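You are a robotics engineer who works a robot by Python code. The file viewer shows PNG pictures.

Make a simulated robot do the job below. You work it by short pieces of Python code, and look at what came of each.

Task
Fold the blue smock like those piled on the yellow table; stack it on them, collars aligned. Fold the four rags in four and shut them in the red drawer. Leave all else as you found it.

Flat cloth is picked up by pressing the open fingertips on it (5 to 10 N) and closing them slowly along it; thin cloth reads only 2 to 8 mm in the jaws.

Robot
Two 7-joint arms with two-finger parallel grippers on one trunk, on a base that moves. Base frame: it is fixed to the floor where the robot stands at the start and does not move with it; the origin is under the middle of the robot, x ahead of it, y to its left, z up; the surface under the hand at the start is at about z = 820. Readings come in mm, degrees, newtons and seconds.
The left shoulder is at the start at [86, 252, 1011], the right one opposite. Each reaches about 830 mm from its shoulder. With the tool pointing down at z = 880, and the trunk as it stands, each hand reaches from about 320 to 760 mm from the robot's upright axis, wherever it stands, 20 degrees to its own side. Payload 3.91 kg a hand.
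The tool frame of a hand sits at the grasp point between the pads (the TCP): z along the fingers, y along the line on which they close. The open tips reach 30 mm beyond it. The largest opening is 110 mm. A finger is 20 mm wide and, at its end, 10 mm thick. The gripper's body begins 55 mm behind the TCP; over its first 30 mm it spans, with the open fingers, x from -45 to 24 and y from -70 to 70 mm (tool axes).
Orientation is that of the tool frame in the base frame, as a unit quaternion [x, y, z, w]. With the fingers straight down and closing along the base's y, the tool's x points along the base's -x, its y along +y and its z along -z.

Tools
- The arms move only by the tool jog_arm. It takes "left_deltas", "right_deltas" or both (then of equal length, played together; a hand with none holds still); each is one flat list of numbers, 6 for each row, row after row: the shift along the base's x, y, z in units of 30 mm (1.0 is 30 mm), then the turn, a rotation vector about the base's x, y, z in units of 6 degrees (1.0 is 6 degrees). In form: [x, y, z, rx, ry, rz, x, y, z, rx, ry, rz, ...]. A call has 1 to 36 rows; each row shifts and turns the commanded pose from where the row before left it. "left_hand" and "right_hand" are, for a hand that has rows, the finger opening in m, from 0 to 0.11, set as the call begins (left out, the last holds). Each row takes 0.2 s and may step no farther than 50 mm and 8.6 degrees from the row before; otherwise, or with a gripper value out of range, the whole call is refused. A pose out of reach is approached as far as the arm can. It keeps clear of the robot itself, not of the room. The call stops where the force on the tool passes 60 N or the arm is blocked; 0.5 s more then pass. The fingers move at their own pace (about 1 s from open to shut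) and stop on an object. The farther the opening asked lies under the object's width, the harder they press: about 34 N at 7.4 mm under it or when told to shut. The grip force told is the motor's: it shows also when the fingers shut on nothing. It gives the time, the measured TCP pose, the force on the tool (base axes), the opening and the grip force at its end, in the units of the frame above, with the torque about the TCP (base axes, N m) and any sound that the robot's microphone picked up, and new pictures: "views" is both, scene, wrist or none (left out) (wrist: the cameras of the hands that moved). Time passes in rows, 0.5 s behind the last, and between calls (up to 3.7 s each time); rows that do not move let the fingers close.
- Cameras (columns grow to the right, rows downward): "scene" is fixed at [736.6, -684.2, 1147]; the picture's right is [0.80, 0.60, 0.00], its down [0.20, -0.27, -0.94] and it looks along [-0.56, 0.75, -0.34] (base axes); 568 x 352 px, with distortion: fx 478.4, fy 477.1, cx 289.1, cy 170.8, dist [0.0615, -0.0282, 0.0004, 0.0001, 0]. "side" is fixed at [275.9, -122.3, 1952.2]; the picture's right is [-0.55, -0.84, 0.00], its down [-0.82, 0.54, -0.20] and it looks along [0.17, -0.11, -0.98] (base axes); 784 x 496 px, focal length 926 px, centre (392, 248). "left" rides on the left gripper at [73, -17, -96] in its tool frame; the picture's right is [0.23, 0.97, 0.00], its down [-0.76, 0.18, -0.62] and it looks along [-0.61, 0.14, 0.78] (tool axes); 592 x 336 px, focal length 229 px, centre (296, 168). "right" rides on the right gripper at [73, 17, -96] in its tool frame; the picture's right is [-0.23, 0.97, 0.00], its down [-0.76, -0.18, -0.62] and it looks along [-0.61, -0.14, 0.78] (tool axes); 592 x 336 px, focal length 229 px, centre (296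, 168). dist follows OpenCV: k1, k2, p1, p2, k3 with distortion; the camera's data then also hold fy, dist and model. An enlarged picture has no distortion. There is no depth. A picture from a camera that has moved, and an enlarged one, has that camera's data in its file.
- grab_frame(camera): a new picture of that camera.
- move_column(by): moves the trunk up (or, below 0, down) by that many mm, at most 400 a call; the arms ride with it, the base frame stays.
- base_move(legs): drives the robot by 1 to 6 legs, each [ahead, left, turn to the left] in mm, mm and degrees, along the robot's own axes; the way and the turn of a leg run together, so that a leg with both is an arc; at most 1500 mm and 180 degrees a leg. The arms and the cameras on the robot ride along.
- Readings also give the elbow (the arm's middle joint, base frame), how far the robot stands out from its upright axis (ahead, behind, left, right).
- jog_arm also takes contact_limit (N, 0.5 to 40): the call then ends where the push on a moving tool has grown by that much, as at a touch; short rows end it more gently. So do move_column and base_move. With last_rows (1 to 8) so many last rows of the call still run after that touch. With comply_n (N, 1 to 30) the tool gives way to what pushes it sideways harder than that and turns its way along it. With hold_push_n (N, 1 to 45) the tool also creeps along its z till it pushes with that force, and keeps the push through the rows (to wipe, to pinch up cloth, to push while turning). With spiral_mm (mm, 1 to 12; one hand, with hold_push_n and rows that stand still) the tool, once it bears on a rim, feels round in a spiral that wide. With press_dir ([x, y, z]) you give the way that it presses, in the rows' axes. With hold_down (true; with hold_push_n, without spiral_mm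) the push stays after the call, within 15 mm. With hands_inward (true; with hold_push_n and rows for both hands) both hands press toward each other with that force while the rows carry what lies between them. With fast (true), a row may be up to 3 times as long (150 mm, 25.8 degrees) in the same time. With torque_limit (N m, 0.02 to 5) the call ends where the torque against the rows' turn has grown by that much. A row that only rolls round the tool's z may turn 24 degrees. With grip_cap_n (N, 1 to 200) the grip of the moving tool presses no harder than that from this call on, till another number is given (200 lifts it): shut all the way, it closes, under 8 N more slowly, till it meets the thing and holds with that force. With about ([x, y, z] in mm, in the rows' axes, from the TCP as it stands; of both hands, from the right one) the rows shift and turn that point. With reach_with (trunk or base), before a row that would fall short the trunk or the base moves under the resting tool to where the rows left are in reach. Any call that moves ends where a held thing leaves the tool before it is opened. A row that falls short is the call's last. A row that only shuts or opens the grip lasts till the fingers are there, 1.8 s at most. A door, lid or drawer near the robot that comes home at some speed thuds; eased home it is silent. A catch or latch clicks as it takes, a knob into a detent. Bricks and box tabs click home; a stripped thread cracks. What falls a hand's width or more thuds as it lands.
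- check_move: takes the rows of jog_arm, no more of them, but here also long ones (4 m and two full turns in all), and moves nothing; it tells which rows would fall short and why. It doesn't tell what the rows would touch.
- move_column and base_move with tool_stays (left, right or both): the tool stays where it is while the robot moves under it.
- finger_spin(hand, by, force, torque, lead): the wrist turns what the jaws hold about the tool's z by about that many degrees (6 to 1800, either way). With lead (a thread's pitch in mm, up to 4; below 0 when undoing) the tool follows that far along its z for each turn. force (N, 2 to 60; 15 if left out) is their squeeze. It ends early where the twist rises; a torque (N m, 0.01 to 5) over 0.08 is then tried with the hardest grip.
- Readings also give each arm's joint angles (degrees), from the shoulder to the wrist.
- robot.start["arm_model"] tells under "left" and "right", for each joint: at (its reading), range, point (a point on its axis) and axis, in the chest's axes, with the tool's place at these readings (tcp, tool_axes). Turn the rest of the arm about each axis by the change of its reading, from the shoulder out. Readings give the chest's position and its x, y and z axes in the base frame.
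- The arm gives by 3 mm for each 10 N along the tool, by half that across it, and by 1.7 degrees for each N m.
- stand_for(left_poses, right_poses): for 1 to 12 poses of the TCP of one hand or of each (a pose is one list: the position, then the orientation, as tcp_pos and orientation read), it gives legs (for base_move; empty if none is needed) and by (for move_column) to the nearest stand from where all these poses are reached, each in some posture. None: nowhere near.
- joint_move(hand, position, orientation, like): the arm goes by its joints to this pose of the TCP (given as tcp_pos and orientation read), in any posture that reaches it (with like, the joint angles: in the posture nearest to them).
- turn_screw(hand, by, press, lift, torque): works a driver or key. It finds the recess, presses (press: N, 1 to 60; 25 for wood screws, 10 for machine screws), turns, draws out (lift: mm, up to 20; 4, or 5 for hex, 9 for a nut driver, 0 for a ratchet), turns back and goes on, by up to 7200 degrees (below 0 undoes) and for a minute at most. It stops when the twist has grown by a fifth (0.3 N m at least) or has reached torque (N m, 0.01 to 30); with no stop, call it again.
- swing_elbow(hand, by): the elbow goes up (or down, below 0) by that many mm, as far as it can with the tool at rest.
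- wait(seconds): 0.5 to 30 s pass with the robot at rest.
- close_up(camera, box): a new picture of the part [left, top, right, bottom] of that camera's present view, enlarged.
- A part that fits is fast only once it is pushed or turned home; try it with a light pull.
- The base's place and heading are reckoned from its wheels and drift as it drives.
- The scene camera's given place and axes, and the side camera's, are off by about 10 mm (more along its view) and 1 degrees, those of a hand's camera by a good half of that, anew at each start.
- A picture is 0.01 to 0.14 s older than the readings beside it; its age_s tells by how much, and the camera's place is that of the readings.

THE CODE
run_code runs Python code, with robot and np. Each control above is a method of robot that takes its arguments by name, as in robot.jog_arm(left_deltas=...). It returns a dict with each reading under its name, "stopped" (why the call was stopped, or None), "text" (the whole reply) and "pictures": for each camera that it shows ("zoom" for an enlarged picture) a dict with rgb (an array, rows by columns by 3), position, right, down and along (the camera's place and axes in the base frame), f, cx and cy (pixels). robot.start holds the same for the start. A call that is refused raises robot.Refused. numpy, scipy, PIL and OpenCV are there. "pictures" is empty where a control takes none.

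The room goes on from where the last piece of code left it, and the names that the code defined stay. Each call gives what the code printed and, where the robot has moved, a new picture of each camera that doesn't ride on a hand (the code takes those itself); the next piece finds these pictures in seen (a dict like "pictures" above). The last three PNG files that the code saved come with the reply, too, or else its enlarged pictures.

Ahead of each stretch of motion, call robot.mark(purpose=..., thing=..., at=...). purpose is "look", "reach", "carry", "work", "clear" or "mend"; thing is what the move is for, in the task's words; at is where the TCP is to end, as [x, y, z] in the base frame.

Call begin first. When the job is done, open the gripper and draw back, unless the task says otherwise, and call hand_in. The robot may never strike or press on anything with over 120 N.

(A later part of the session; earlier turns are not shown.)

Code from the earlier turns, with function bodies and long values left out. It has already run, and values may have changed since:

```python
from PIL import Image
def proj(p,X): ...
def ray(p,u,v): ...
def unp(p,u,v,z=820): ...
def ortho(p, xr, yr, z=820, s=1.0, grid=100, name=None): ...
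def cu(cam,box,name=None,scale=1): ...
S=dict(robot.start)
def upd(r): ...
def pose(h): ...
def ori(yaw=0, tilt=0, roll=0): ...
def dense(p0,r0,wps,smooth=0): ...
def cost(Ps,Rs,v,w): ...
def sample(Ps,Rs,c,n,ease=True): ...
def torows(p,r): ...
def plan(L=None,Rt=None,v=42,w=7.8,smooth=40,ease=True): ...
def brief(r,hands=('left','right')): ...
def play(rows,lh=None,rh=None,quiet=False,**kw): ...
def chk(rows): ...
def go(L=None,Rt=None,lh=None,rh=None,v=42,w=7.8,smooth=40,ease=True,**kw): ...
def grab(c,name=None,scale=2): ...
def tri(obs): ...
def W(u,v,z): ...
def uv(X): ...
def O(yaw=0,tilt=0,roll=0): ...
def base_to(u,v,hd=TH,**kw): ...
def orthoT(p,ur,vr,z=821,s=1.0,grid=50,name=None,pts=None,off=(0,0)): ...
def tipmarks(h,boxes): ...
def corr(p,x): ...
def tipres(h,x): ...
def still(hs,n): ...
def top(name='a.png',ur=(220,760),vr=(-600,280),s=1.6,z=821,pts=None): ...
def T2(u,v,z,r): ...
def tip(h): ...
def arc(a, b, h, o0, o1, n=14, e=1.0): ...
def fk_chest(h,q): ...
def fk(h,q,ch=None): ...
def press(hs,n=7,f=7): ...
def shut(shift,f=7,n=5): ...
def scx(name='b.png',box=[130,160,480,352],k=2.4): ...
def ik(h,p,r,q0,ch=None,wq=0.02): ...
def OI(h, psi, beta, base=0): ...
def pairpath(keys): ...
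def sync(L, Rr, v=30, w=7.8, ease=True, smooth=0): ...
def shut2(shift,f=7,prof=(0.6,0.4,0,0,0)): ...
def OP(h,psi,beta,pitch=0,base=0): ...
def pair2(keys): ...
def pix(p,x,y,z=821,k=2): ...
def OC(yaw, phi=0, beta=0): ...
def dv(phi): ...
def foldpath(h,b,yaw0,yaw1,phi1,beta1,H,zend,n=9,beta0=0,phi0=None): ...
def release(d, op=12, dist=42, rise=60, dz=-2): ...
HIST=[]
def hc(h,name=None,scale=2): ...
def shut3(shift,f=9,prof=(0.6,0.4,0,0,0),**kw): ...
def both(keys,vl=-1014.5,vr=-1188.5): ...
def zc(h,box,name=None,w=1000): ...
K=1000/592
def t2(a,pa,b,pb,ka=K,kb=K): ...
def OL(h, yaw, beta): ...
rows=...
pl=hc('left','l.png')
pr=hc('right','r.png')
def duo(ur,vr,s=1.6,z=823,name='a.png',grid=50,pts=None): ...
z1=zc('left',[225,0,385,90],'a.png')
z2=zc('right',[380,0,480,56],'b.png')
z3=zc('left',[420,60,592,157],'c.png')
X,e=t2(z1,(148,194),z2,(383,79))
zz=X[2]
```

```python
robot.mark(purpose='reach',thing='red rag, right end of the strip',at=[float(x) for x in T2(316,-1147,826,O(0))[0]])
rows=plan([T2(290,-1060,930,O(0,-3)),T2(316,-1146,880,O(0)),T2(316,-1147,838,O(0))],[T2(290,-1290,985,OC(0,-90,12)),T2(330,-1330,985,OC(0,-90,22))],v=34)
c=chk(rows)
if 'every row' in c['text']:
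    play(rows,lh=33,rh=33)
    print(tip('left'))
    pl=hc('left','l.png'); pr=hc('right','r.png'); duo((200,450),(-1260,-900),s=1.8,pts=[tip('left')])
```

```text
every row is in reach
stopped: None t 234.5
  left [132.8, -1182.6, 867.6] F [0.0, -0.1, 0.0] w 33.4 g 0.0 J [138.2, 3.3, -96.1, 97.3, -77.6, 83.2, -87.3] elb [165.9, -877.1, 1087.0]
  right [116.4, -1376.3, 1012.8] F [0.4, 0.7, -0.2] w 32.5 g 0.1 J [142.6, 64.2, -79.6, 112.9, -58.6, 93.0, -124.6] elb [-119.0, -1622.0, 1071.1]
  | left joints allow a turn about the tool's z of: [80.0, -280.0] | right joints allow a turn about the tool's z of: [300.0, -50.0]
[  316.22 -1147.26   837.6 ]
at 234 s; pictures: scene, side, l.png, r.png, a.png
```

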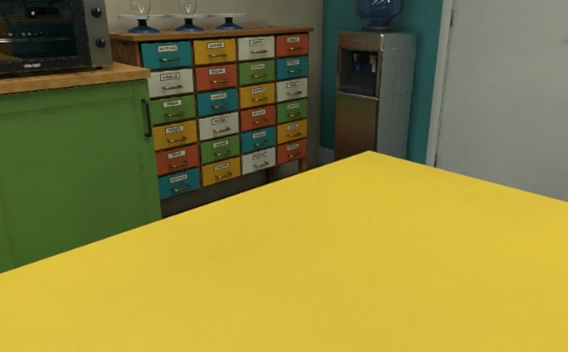

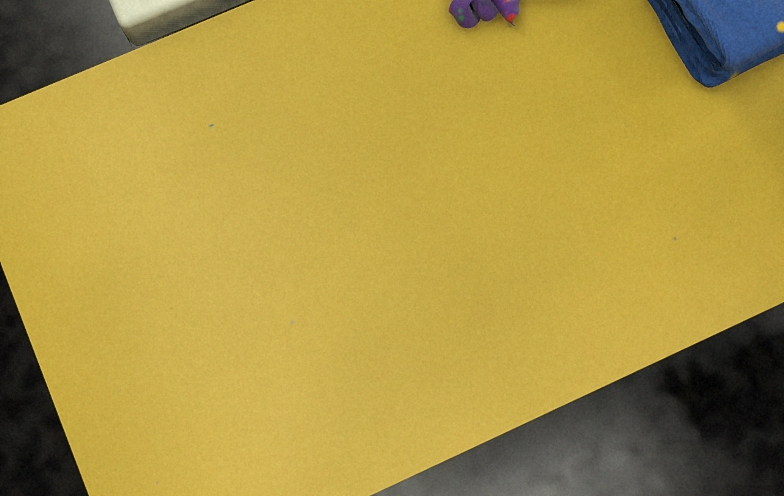

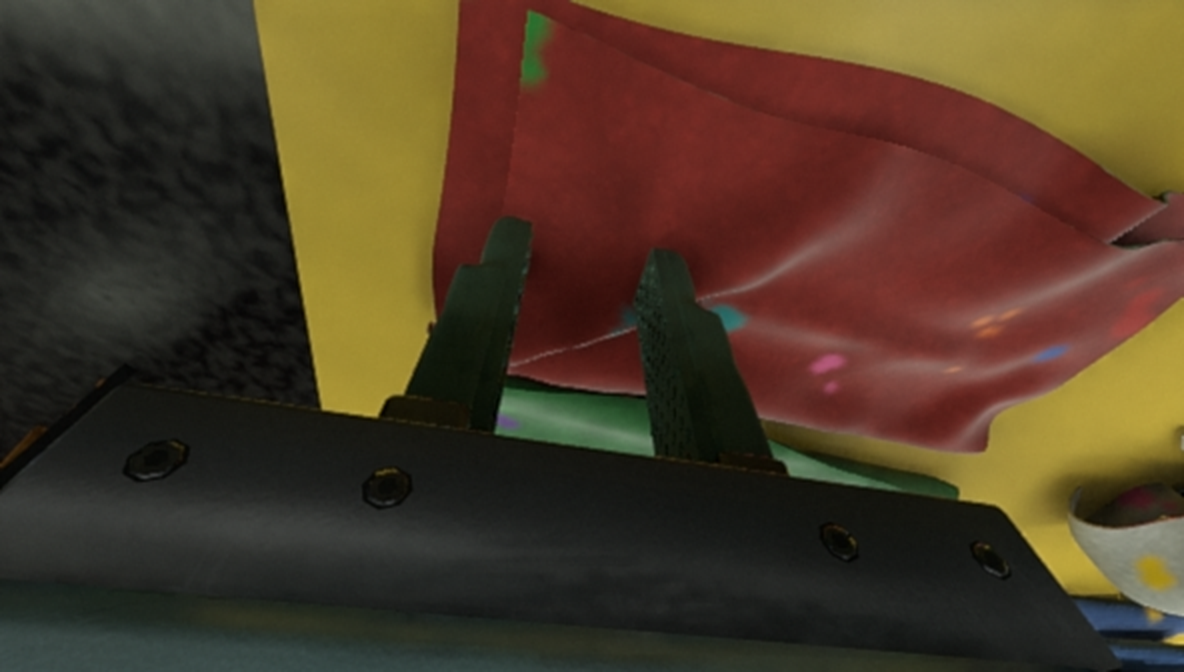

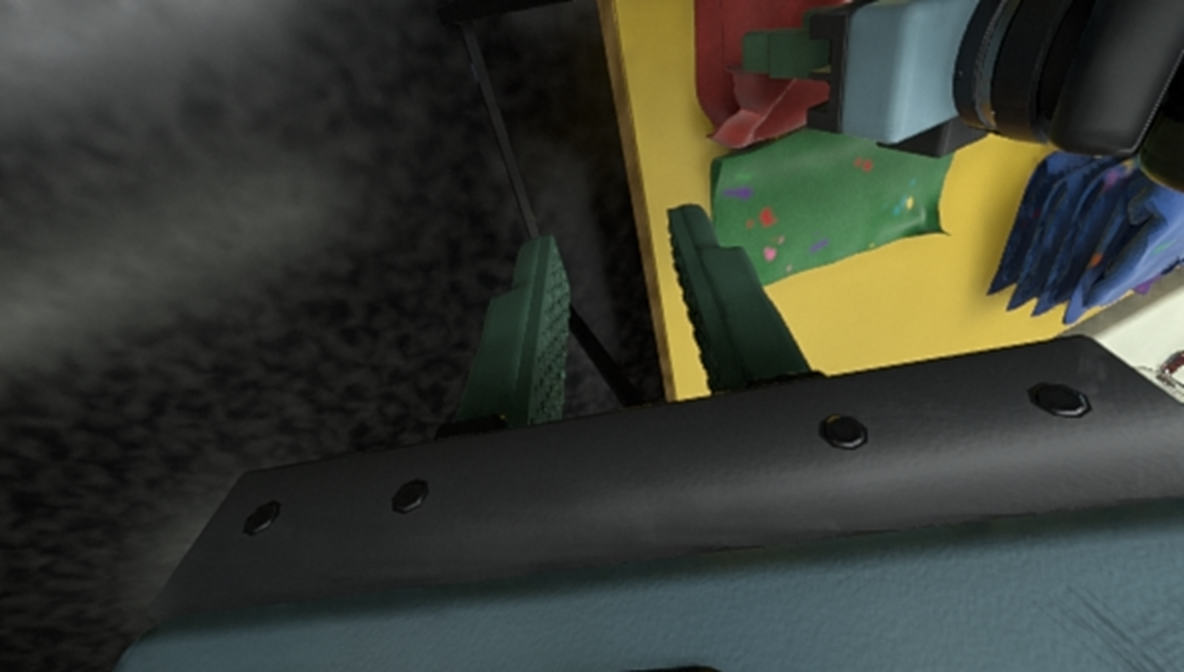

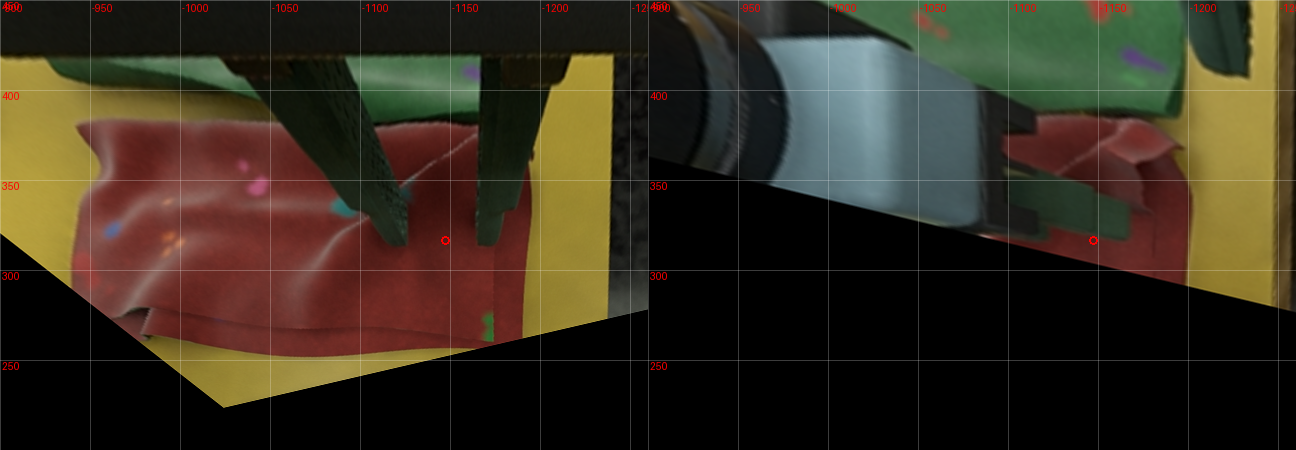

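```python
robot.mark(purpose='work',thing='fold the red rag a second time',at=[float(x) for x in T2(316,-984,838,OC(0,90,30))[0]])
go([T2(316,-1146,825,O(0))],v=12,quiet=True)
press(['left'],6,8)
shut2({'left':(0,13)},8)
a=tip('left'); print(a)
if S['left_gripper_width']>1.5:
    L=[T2(315,-1131,845,OC(0,90,0)),T2(313,-1115,880,OC(0,90,5)),T2(313,-1085,903,OC(0,90,10)),T2(314,-1045,908,OC(0,90,16)),T2(315,-1010,893,OC(0,90,22))]
    play(sync(L,None,v=18))
pl=hc('left','l.png'); pr=hc('right','r.png'); duo((200,450),(-1260,-900),s=1.8,pts=[tip('left')])
```

```text
stopped: None t 236.9
  left [133.2, -1180.9, 850.4] F [1.9, -0.7, 8.5] w 33.4 g 0.7 J [136.6, 3.6, -97.3, 98.3, -79.6, 81.6, -86.6] elb [167.9, -876.0, 1078.0]
  | left joints allow a turn about the tool's z of: [80.0, -280.0]
stopped: None t 238.1
  left [134.5, -1169.2, 850.2] F [-0.7, -1.1, 6.7] w 1.9 g 34.0 J [136.4, 5.7, -97.2, 100.0, -79.5, 81.8, -87.0] elb [170.9, -864.0, 1076.9]
  | left joints allow a turn about the tool's z of: [80.0, -280.0]
[  315.58 -1133.9    820.2 ]
stopped: None t 241.5
  left [155.0, -1034.6, 917.1] F [0.0, -0.3, -0.2] w 1.8 g 34.4 J [134.5, 41.8, -85.7, 122.3, -75.2, 73.7, -98.8] elb [138.0, -659.8, 1059.8]
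  | left joints allow a turn about the tool's z of: [70.0, -280.0]
at 241 s; pictures: scene, side, l.png, r.png, a.png
```

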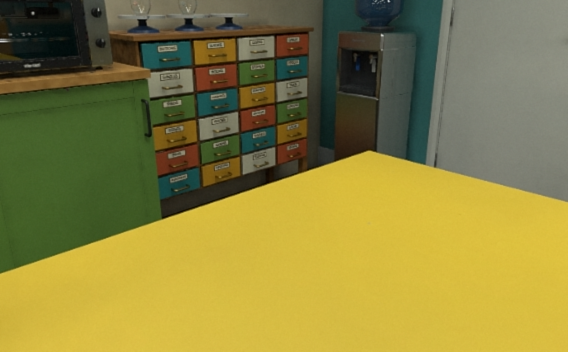

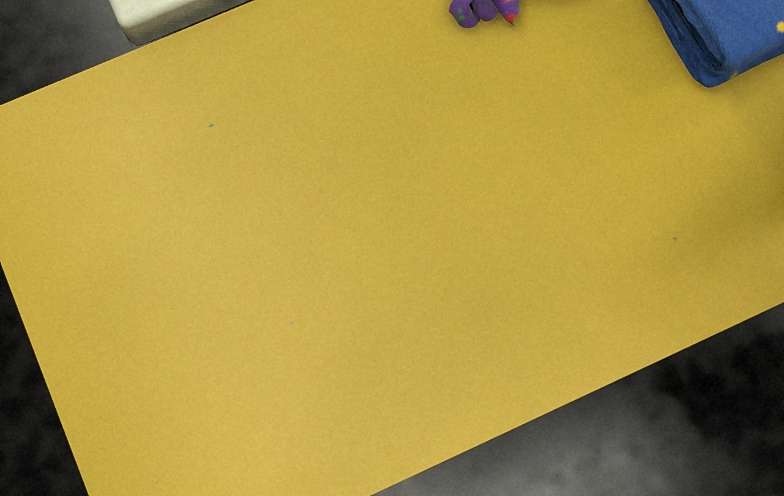

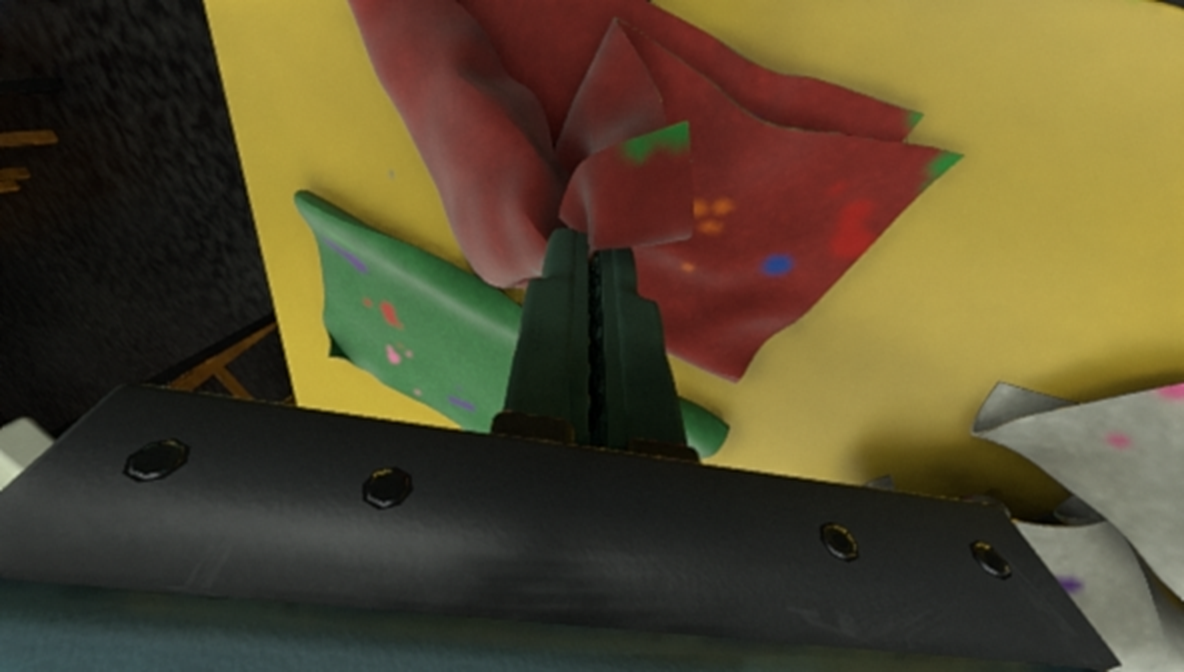

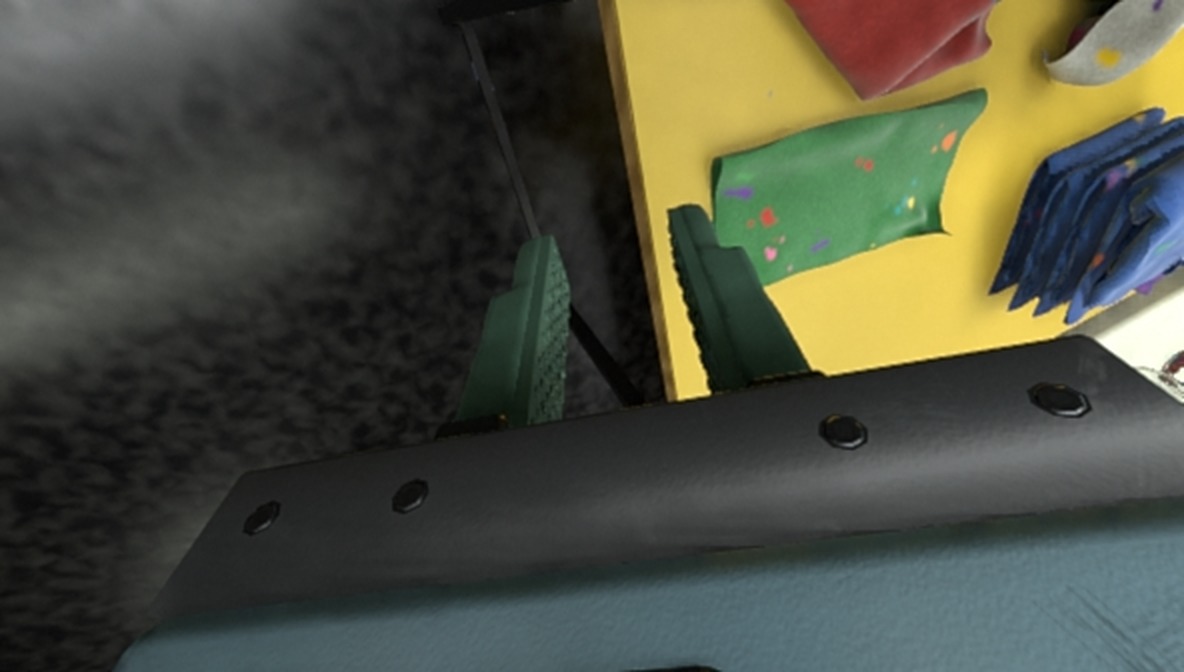

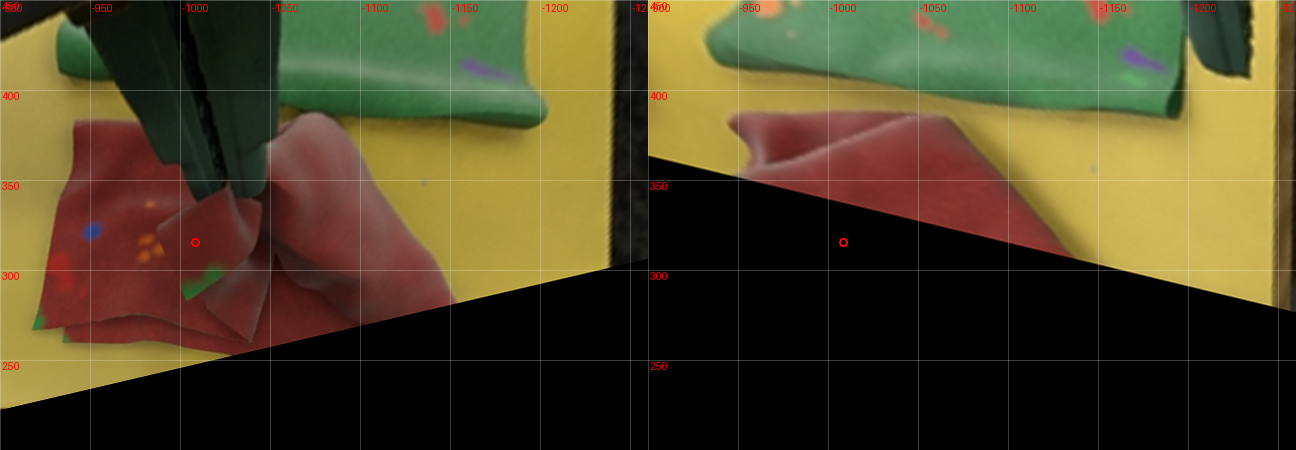

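```python
robot.mark(purpose='mend',thing='red rag, lay the strip back flat',at=[float(x) for x in T2(316,-1140,826,O(0))[0]])
L=[T2(314,-1045,908,OC(0,90,16)),T2(313,-1085,903,OC(0,90,10)),T2(314,-1118,880,OC(0,90,5)),T2(316,-1138,848,OC(0,90,0)),T2(316,-1146,826,O(0))]
play(sync(L,None,v=20))
pl=hc('left','l.png'); pr=hc('right','r.png'); duo((200,450),(-1260,-900),s=1.8,pts=[tip('left')])
```

```text
stopped: None t 244.2
  left [132.9, -1181.7, 856.1] F [0.1, -0.3, 1.4] w 1.8 g 34.2 J [137.3, 3.5, -97.0, 97.8, -78.5, 82.0, -87.2] elb [166.9, -876.0, 1082.1]
  | left joints allow a turn about the tool's z of: [80.0, -280.0]
at 244 s; pictures: scene, side, l.png, r.png, a.png
```

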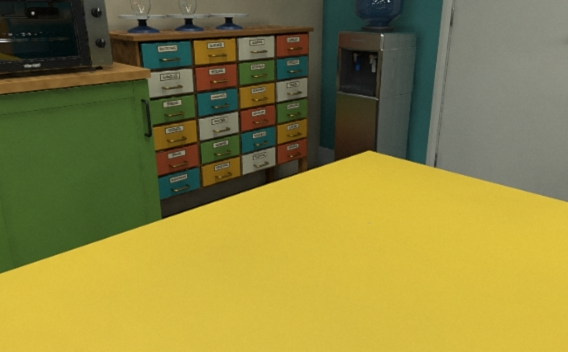

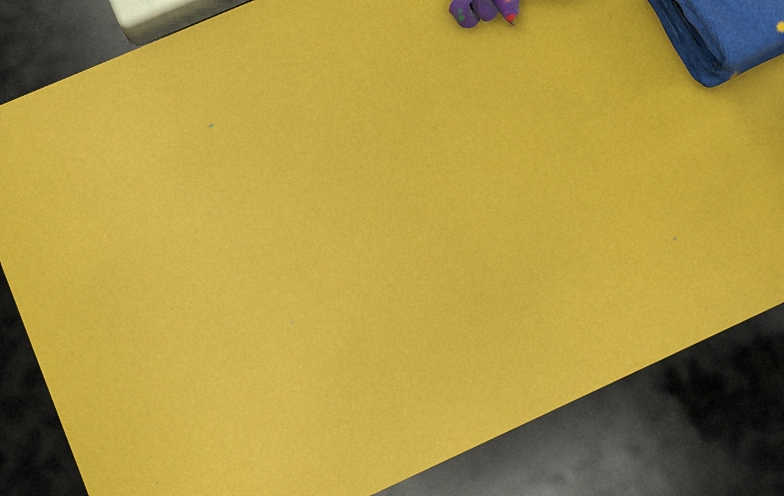

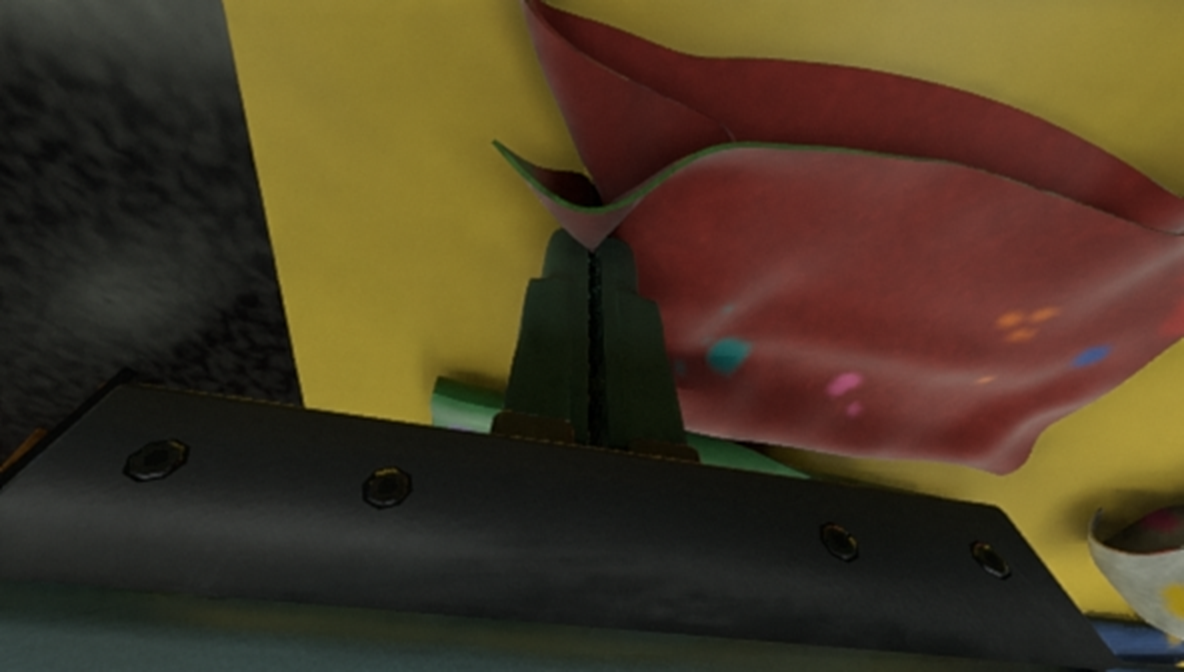

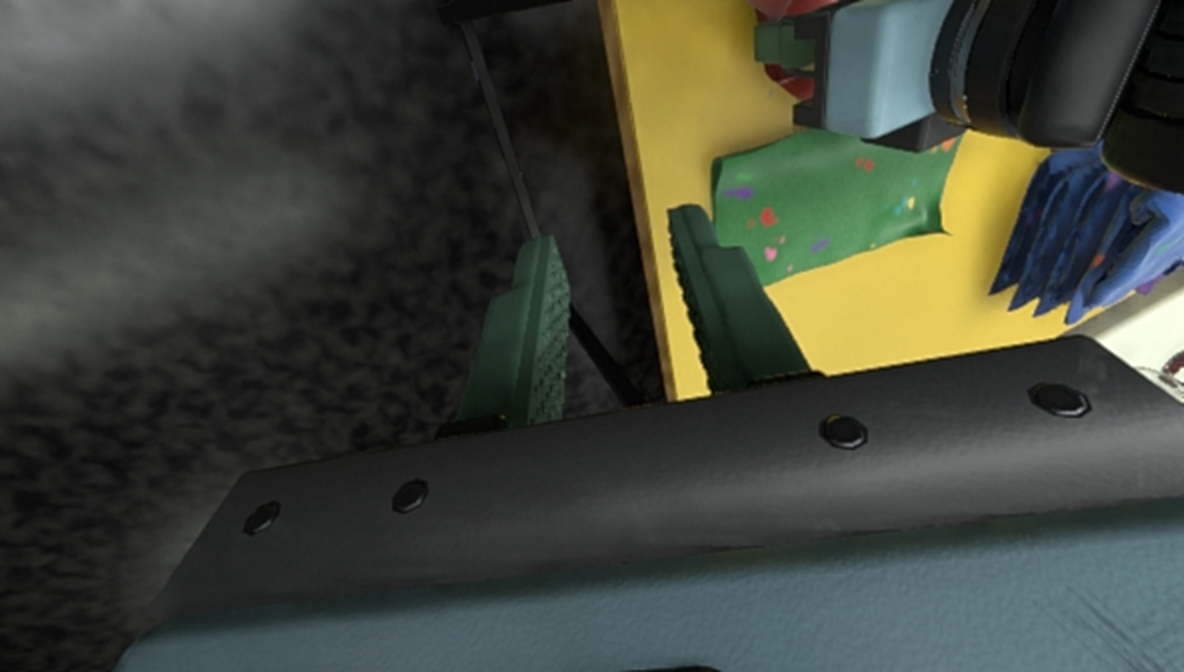

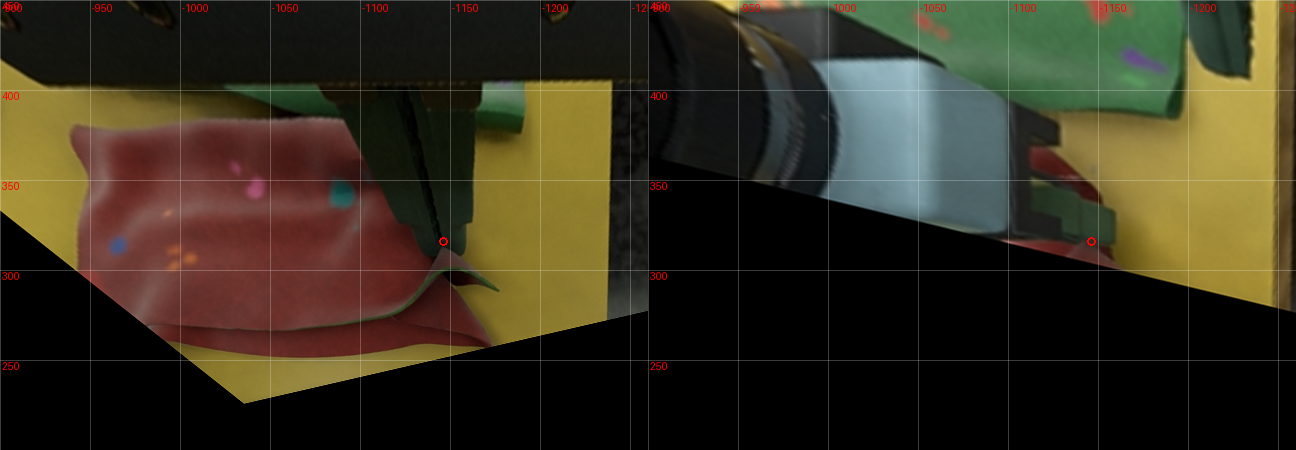

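```python
z1=zc('left',[230,0,430,114],'a.png'); z2=zc('right',[340,0,460,68],'b.png')
```

```text
at 244 s; pictures: a.png, b.png
```

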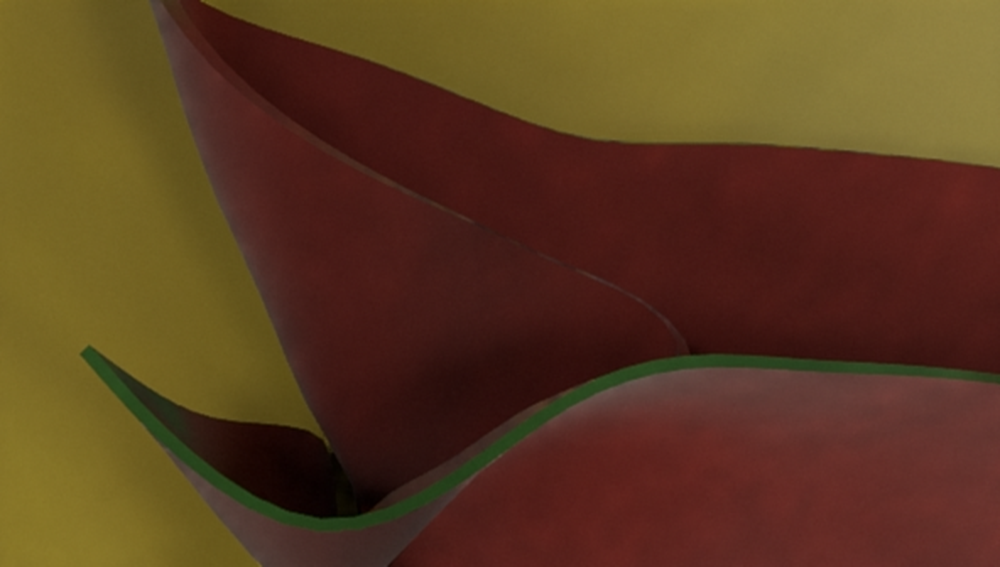

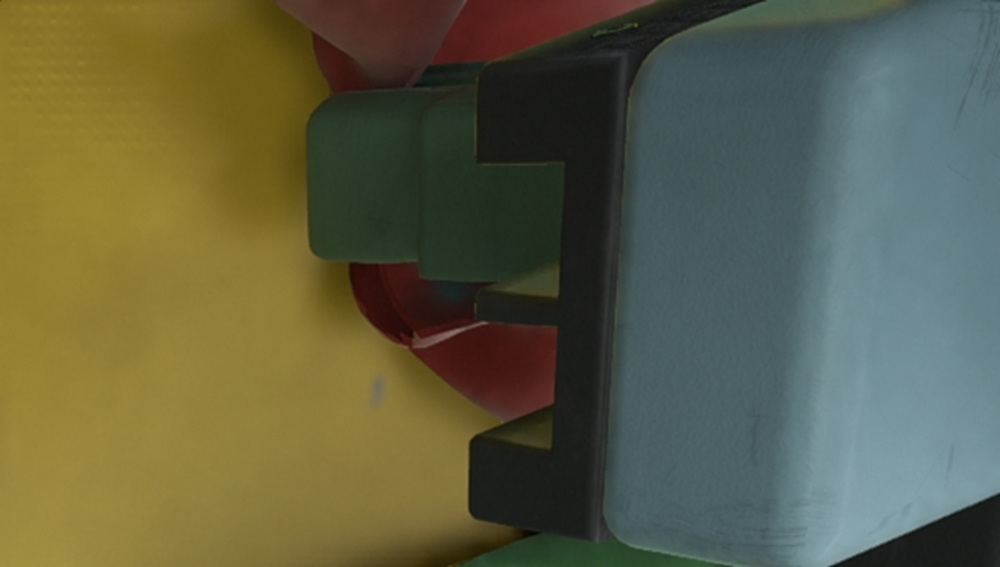

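```python
robot.mark(purpose='mend',thing='red rag, draw the tucked corner out',at=[float(x) for x in T2(318,-1215,880,O(0))[0]])
L=[T2(318,-1150,850,O(0)),T2(322,-1165,885,O(0)),T2(320,-1195,890,O(0)),T2(316,-1220,880,O(0))]
Rr=[T2(310,-1345,985,OC(0,-90,24)),T2(290,-1370,975,OC(0,-90,28)),T2(280,-1395,960,OC(0,-90,32)),T2(275,-1410,945,OC(0,-90,36))]
rows=sync(L,Rr,v=18); c=chk(rows)
play(rows)
pl=hc('left','l.png'); pr=hc('right','r.png'); duo((200,450),(-1320,-960),s=1.8,pts=[tip('left')])
```

```text
every row is in reach
stopped: None t 246.2
  left [121.0, -1254.5, 909.9] F [-0.1, -0.1, -0.1] w 1.8 g 34.3 J [140.8, -9.4, -91.8, 80.9, -73.9, 88.4, -90.1] elb [140.1, -947.0, 1101.0]
  right [48.2, -1453.2, 969.2] F [0.7, 0.8, -0.3] w 32.5 g 0.0 J [133.5, 88.5, -78.5, 118.3, -49.8, 87.4, -144.7] elb [-249.9, -1645.9, 1026.0]
  | left joints allow a turn about the tool's z of: [80.0, -30.0] | right joints allow a turn about the tool's z of: [310.0, -20.0]
at 247 s; pictures: scene, side, l.png, r.png, a.png
```

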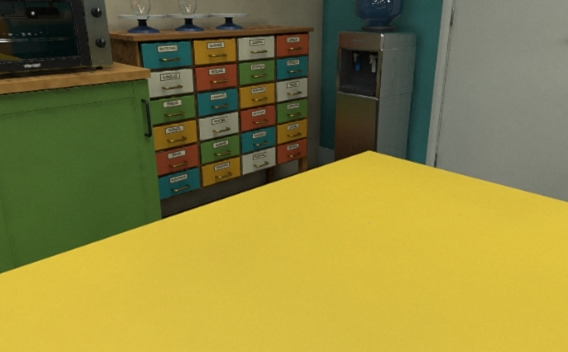

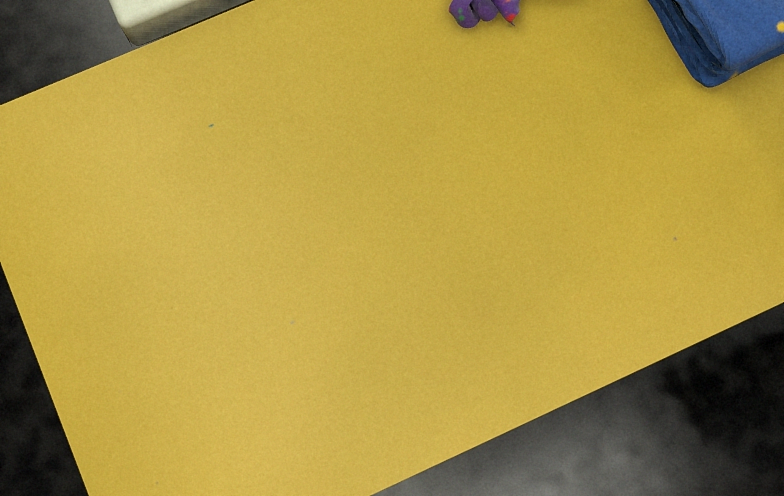

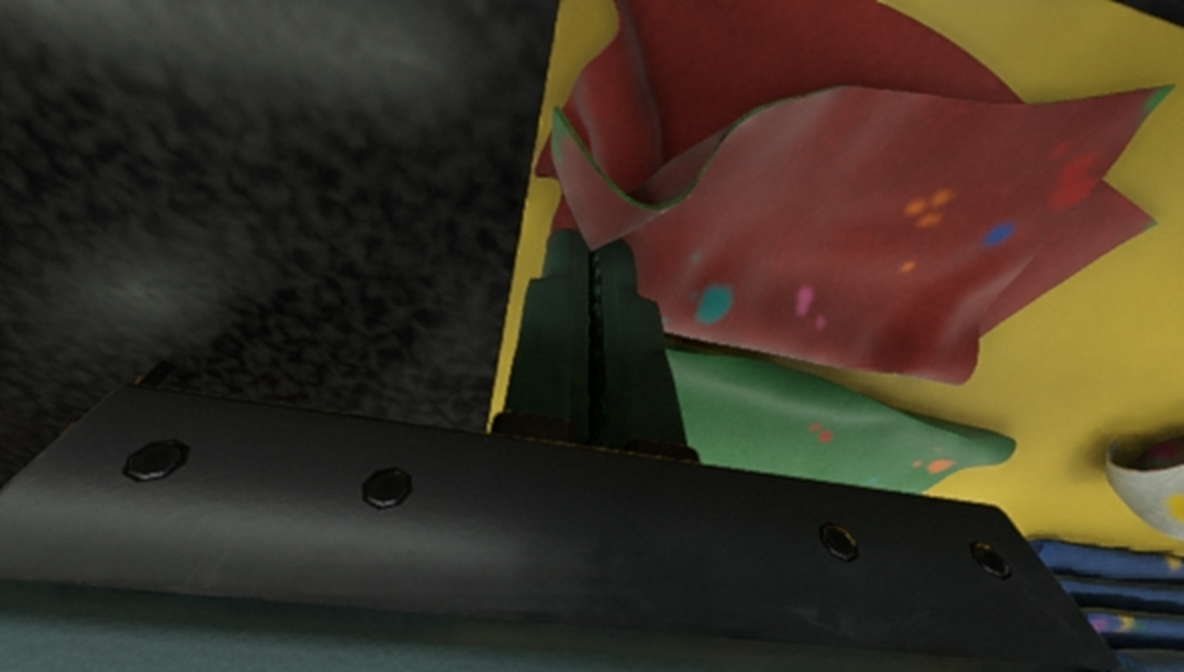

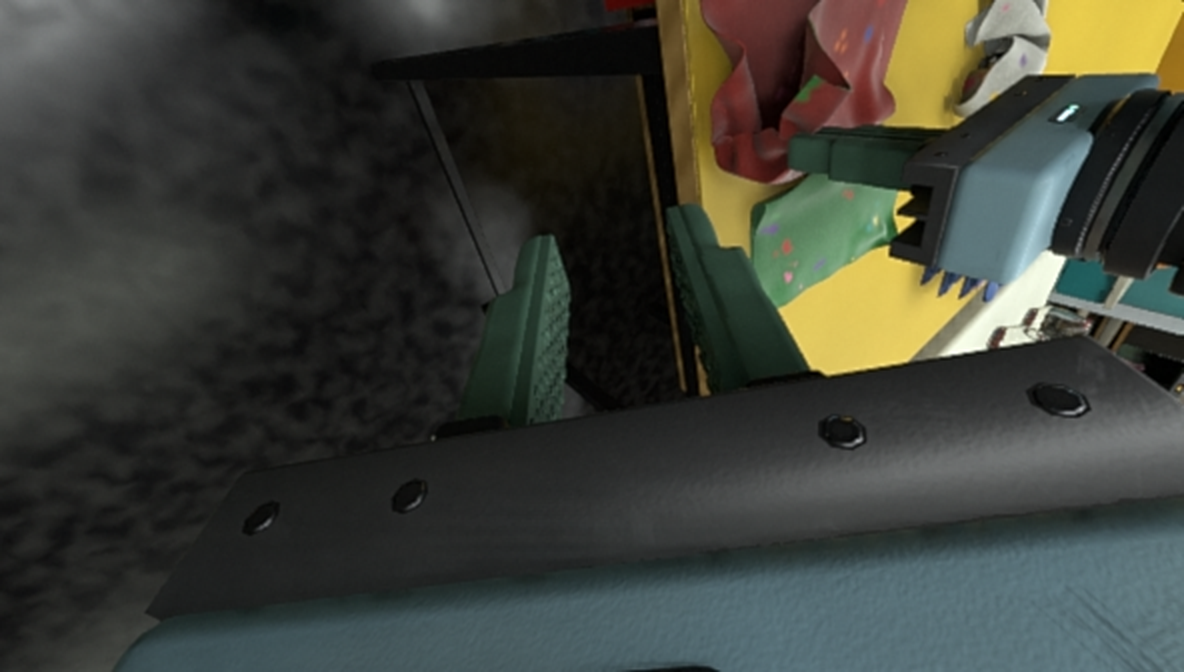

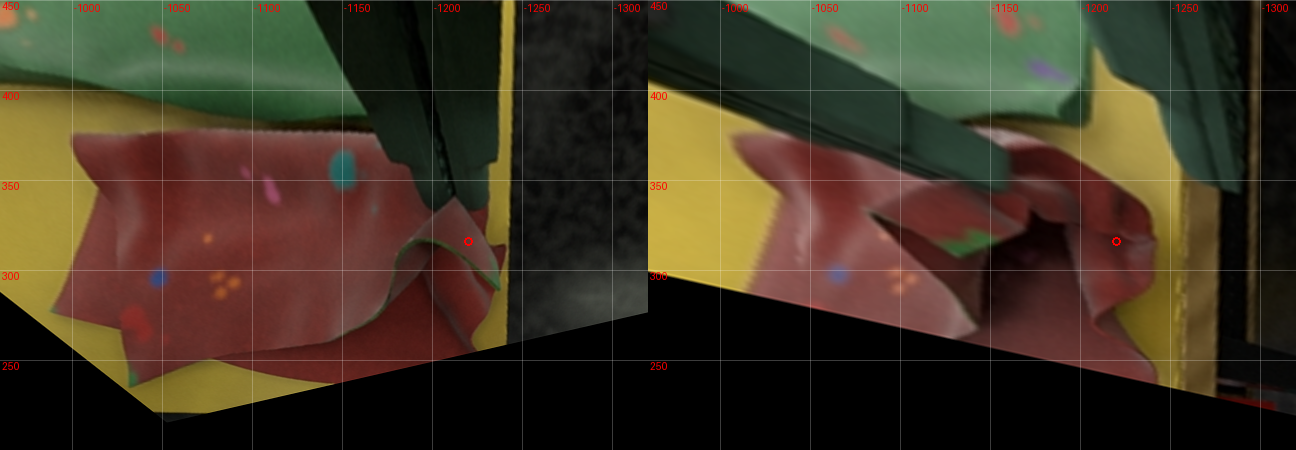

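```python
robot.mark(purpose='mend',thing='red rag, set the edge down flat',at=[float(x) for x in T2(324,-1178,828,O(0))[0]])
play(sync([T2(320,-1205,858,O(0)),T2(324,-1180,830,O(0))],None,v=16))
play(sync([T2(324,-1184,829,O(0)),T2(324,-1192,832,O(0))],None,v=5),lh=30,quiet=True)
rows=plan([T2(324,-1192,870,O(0)),T2(275,-1040,945,OI('left',25,0))],[T2(275,-1330,955,OC(-10,-90,20)),T2(275,-1250,945,OI('right',-25,0))],v=30)
c=chk(rows); play(rows,lh=34,rh=34)
pl=hc('left','l.png'); pr=hc('right','r.png'); duo((190,440),(-1300,-940),s=1.8)
```

```text
stopped: None t 248.2
  left [135.4, -1216.6, 860.1] F [0.0, -0.2, 0.3] w 1.8 g 33.6 J [137.6, -2.6, -96.8, 89.7, -77.3, 82.9, -89.2] elb [158.9, -911.2, 1081.9]
  | left joints allow a turn about the tool's z of: [80.0, -270.0]
every row is in reach
stopped: None t 251.7
  left [109.2, -1069.7, 974.7] F [0.5, -0.5, 0.1] w 33.8 g 0.0 J [150.3, 22.2, -88.4, 114.9, -64.3, 90.3, -61.6] elb [146.0, -764.2, 1151.0]
  right [76.6, -1278.0, 974.8] F [0.4, 0.1, -0.1] w 32.5 g 0.1 J [148.4, 45.1, -86.2, 125.7, -64.8, 96.5, -72.4] elb [-36.0, -1561.9, 1117.1]
  | left joints allow a turn about the tool's z of: [110.0, -240.0] | right joints allow a turn about the tool's z of: [250.0, -100.0]
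at 252 s; pictures: scene, side, l.png, r.png, a.png
```

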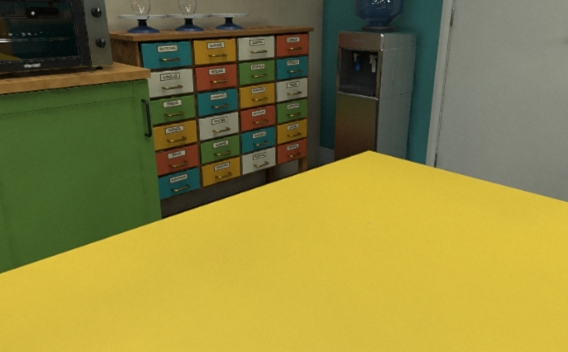

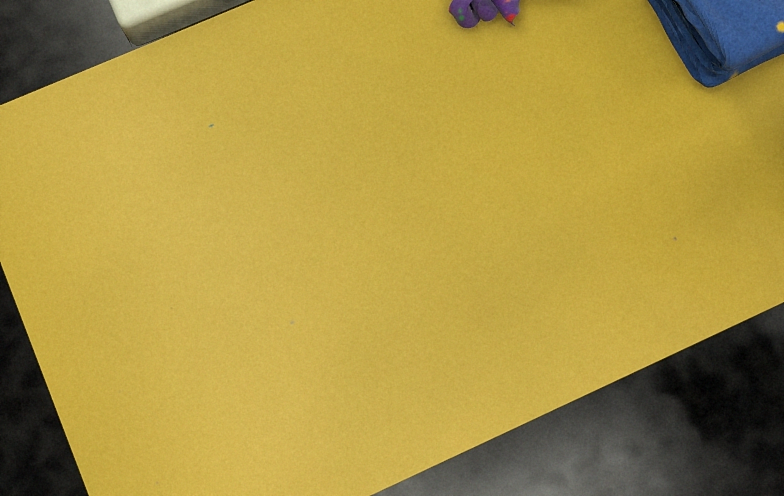

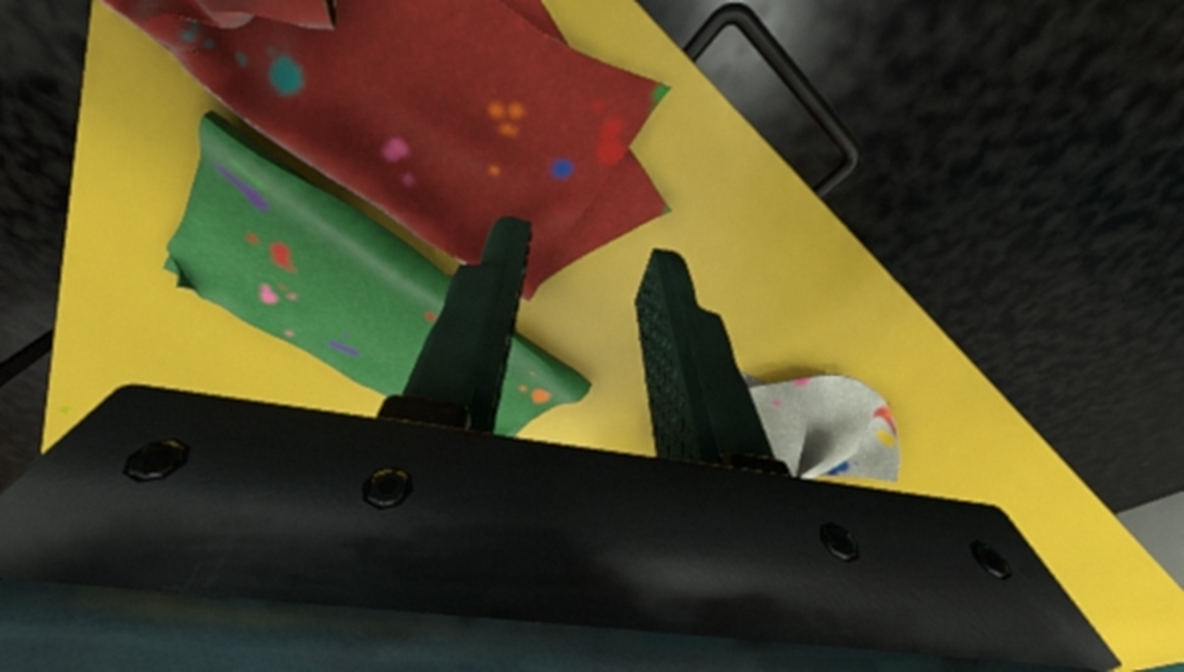

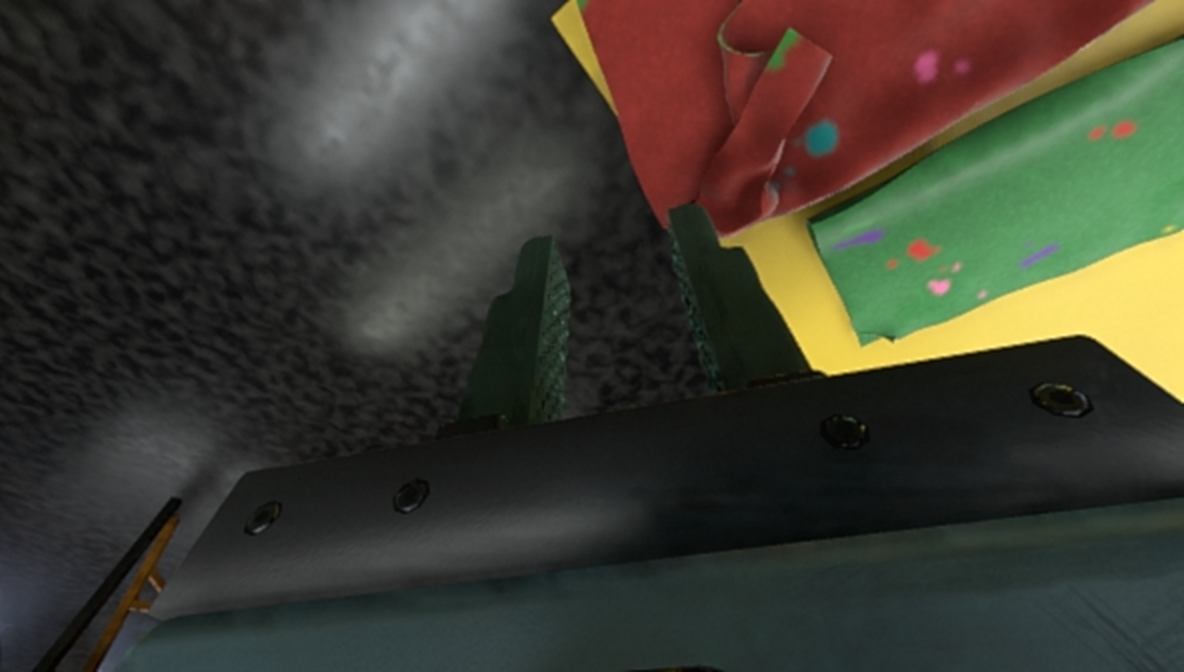

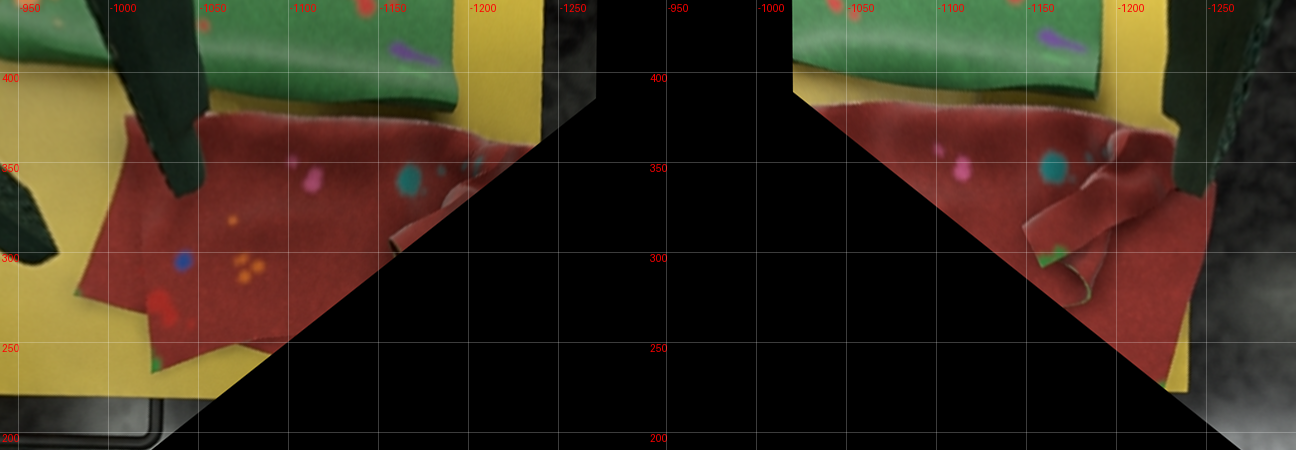

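```python
z2=zc('right',[320,0,480,125],'b.png'); z1=zc('left',[40,0,200,90],'a.png')
print(uv(pr['position']),uv(pl['position']))
```

```text
[  218.8  -1214.43  1068.82] [  220.73 -1080.49  1063.79]
at 252 s; pictures: b.png, a.png
```

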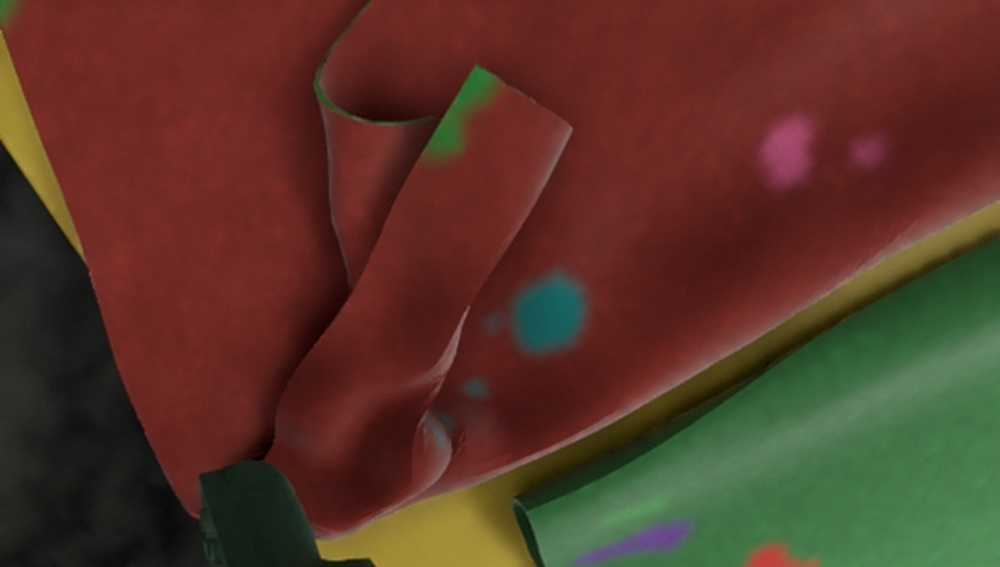

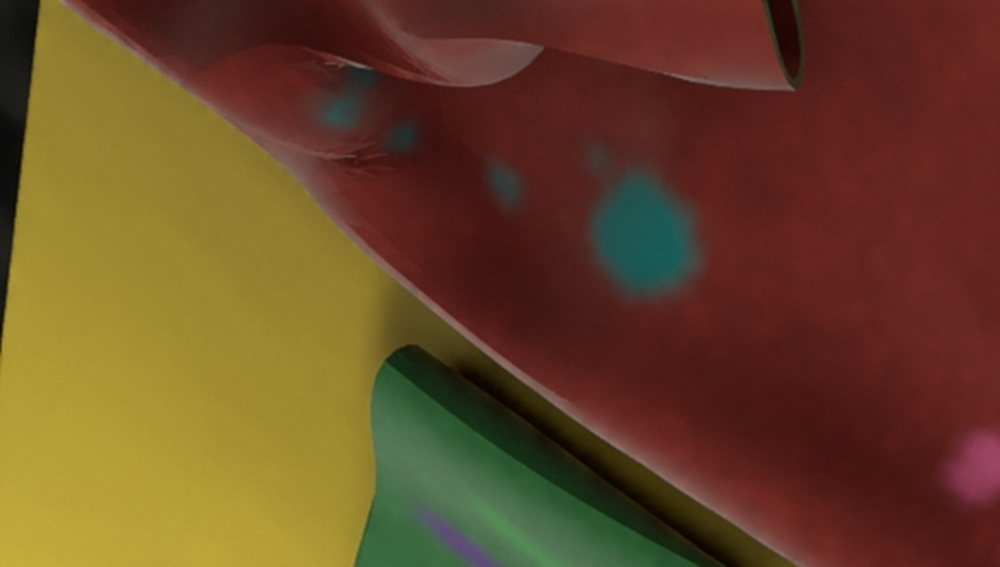

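```python
BL=pix(pl,669,210); BR=pix(pr,579,1); print(BL,BR,np.linalg.norm(BL-BR))
cl=BL+30*dv(-57); cr=BR+30*dv(33); print(cl,cr)
oL=OI('left',28,0); oR=OI('right',-52,0)
robot.mark(purpose='mend',thing='red rag, the two corners of its lower layer',at=[float(x) for x in T2(*cl,824,oL)[0]])
rows=plan([T2(*cl,850,oL)],[T2(*cr,850,oR)],v=28); c=chk(rows)
if 'every row' in c['text']:
    play(rows)
    pl=hc('left','l.png'); pr=hc('right','r.png'); duo((190,400),(-1280,-940),s=1.9,z=821.5,pts=[tip('left'),tip('right')])
    print(tip('left'),tip('right'))
```

```text
[ 277.3  -981.47] [  225.37 -1225.86] 249.8500419315003
[  293.64 -1006.63] [  250.53 -1209.52]
every row is in reach
stopped: None t 253.0
  left [132.3, -1040.1, 879.9] F [-0.1, 0.0, 0.0] w 33.8 g 0.0 J [141.7, 27.9, -97.1, 120.7, -76.5, 83.3, -60.9] elb [158.9, -734.0, 1098.9]
  right [57.7, -1233.7, 880.1] F [0.6, 0.0, -0.2] w 32.5 g 0.1 J [142.3, 38.6, -95.8, 134.1, -77.1, 84.2, -33.9] elb [1.1, -1536.8, 1094.0]
  | left joints allow a turn about the tool's z of: [110.0, -240.0] | right joints allow a turn about the tool's z of: [210.0, -140.0]
[  293.21 -1006.66   849.9 ] [  250.14 -1209.42   850.1 ]
at 253 s; pictures: scene, side, l.png, r.png, a.png
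```

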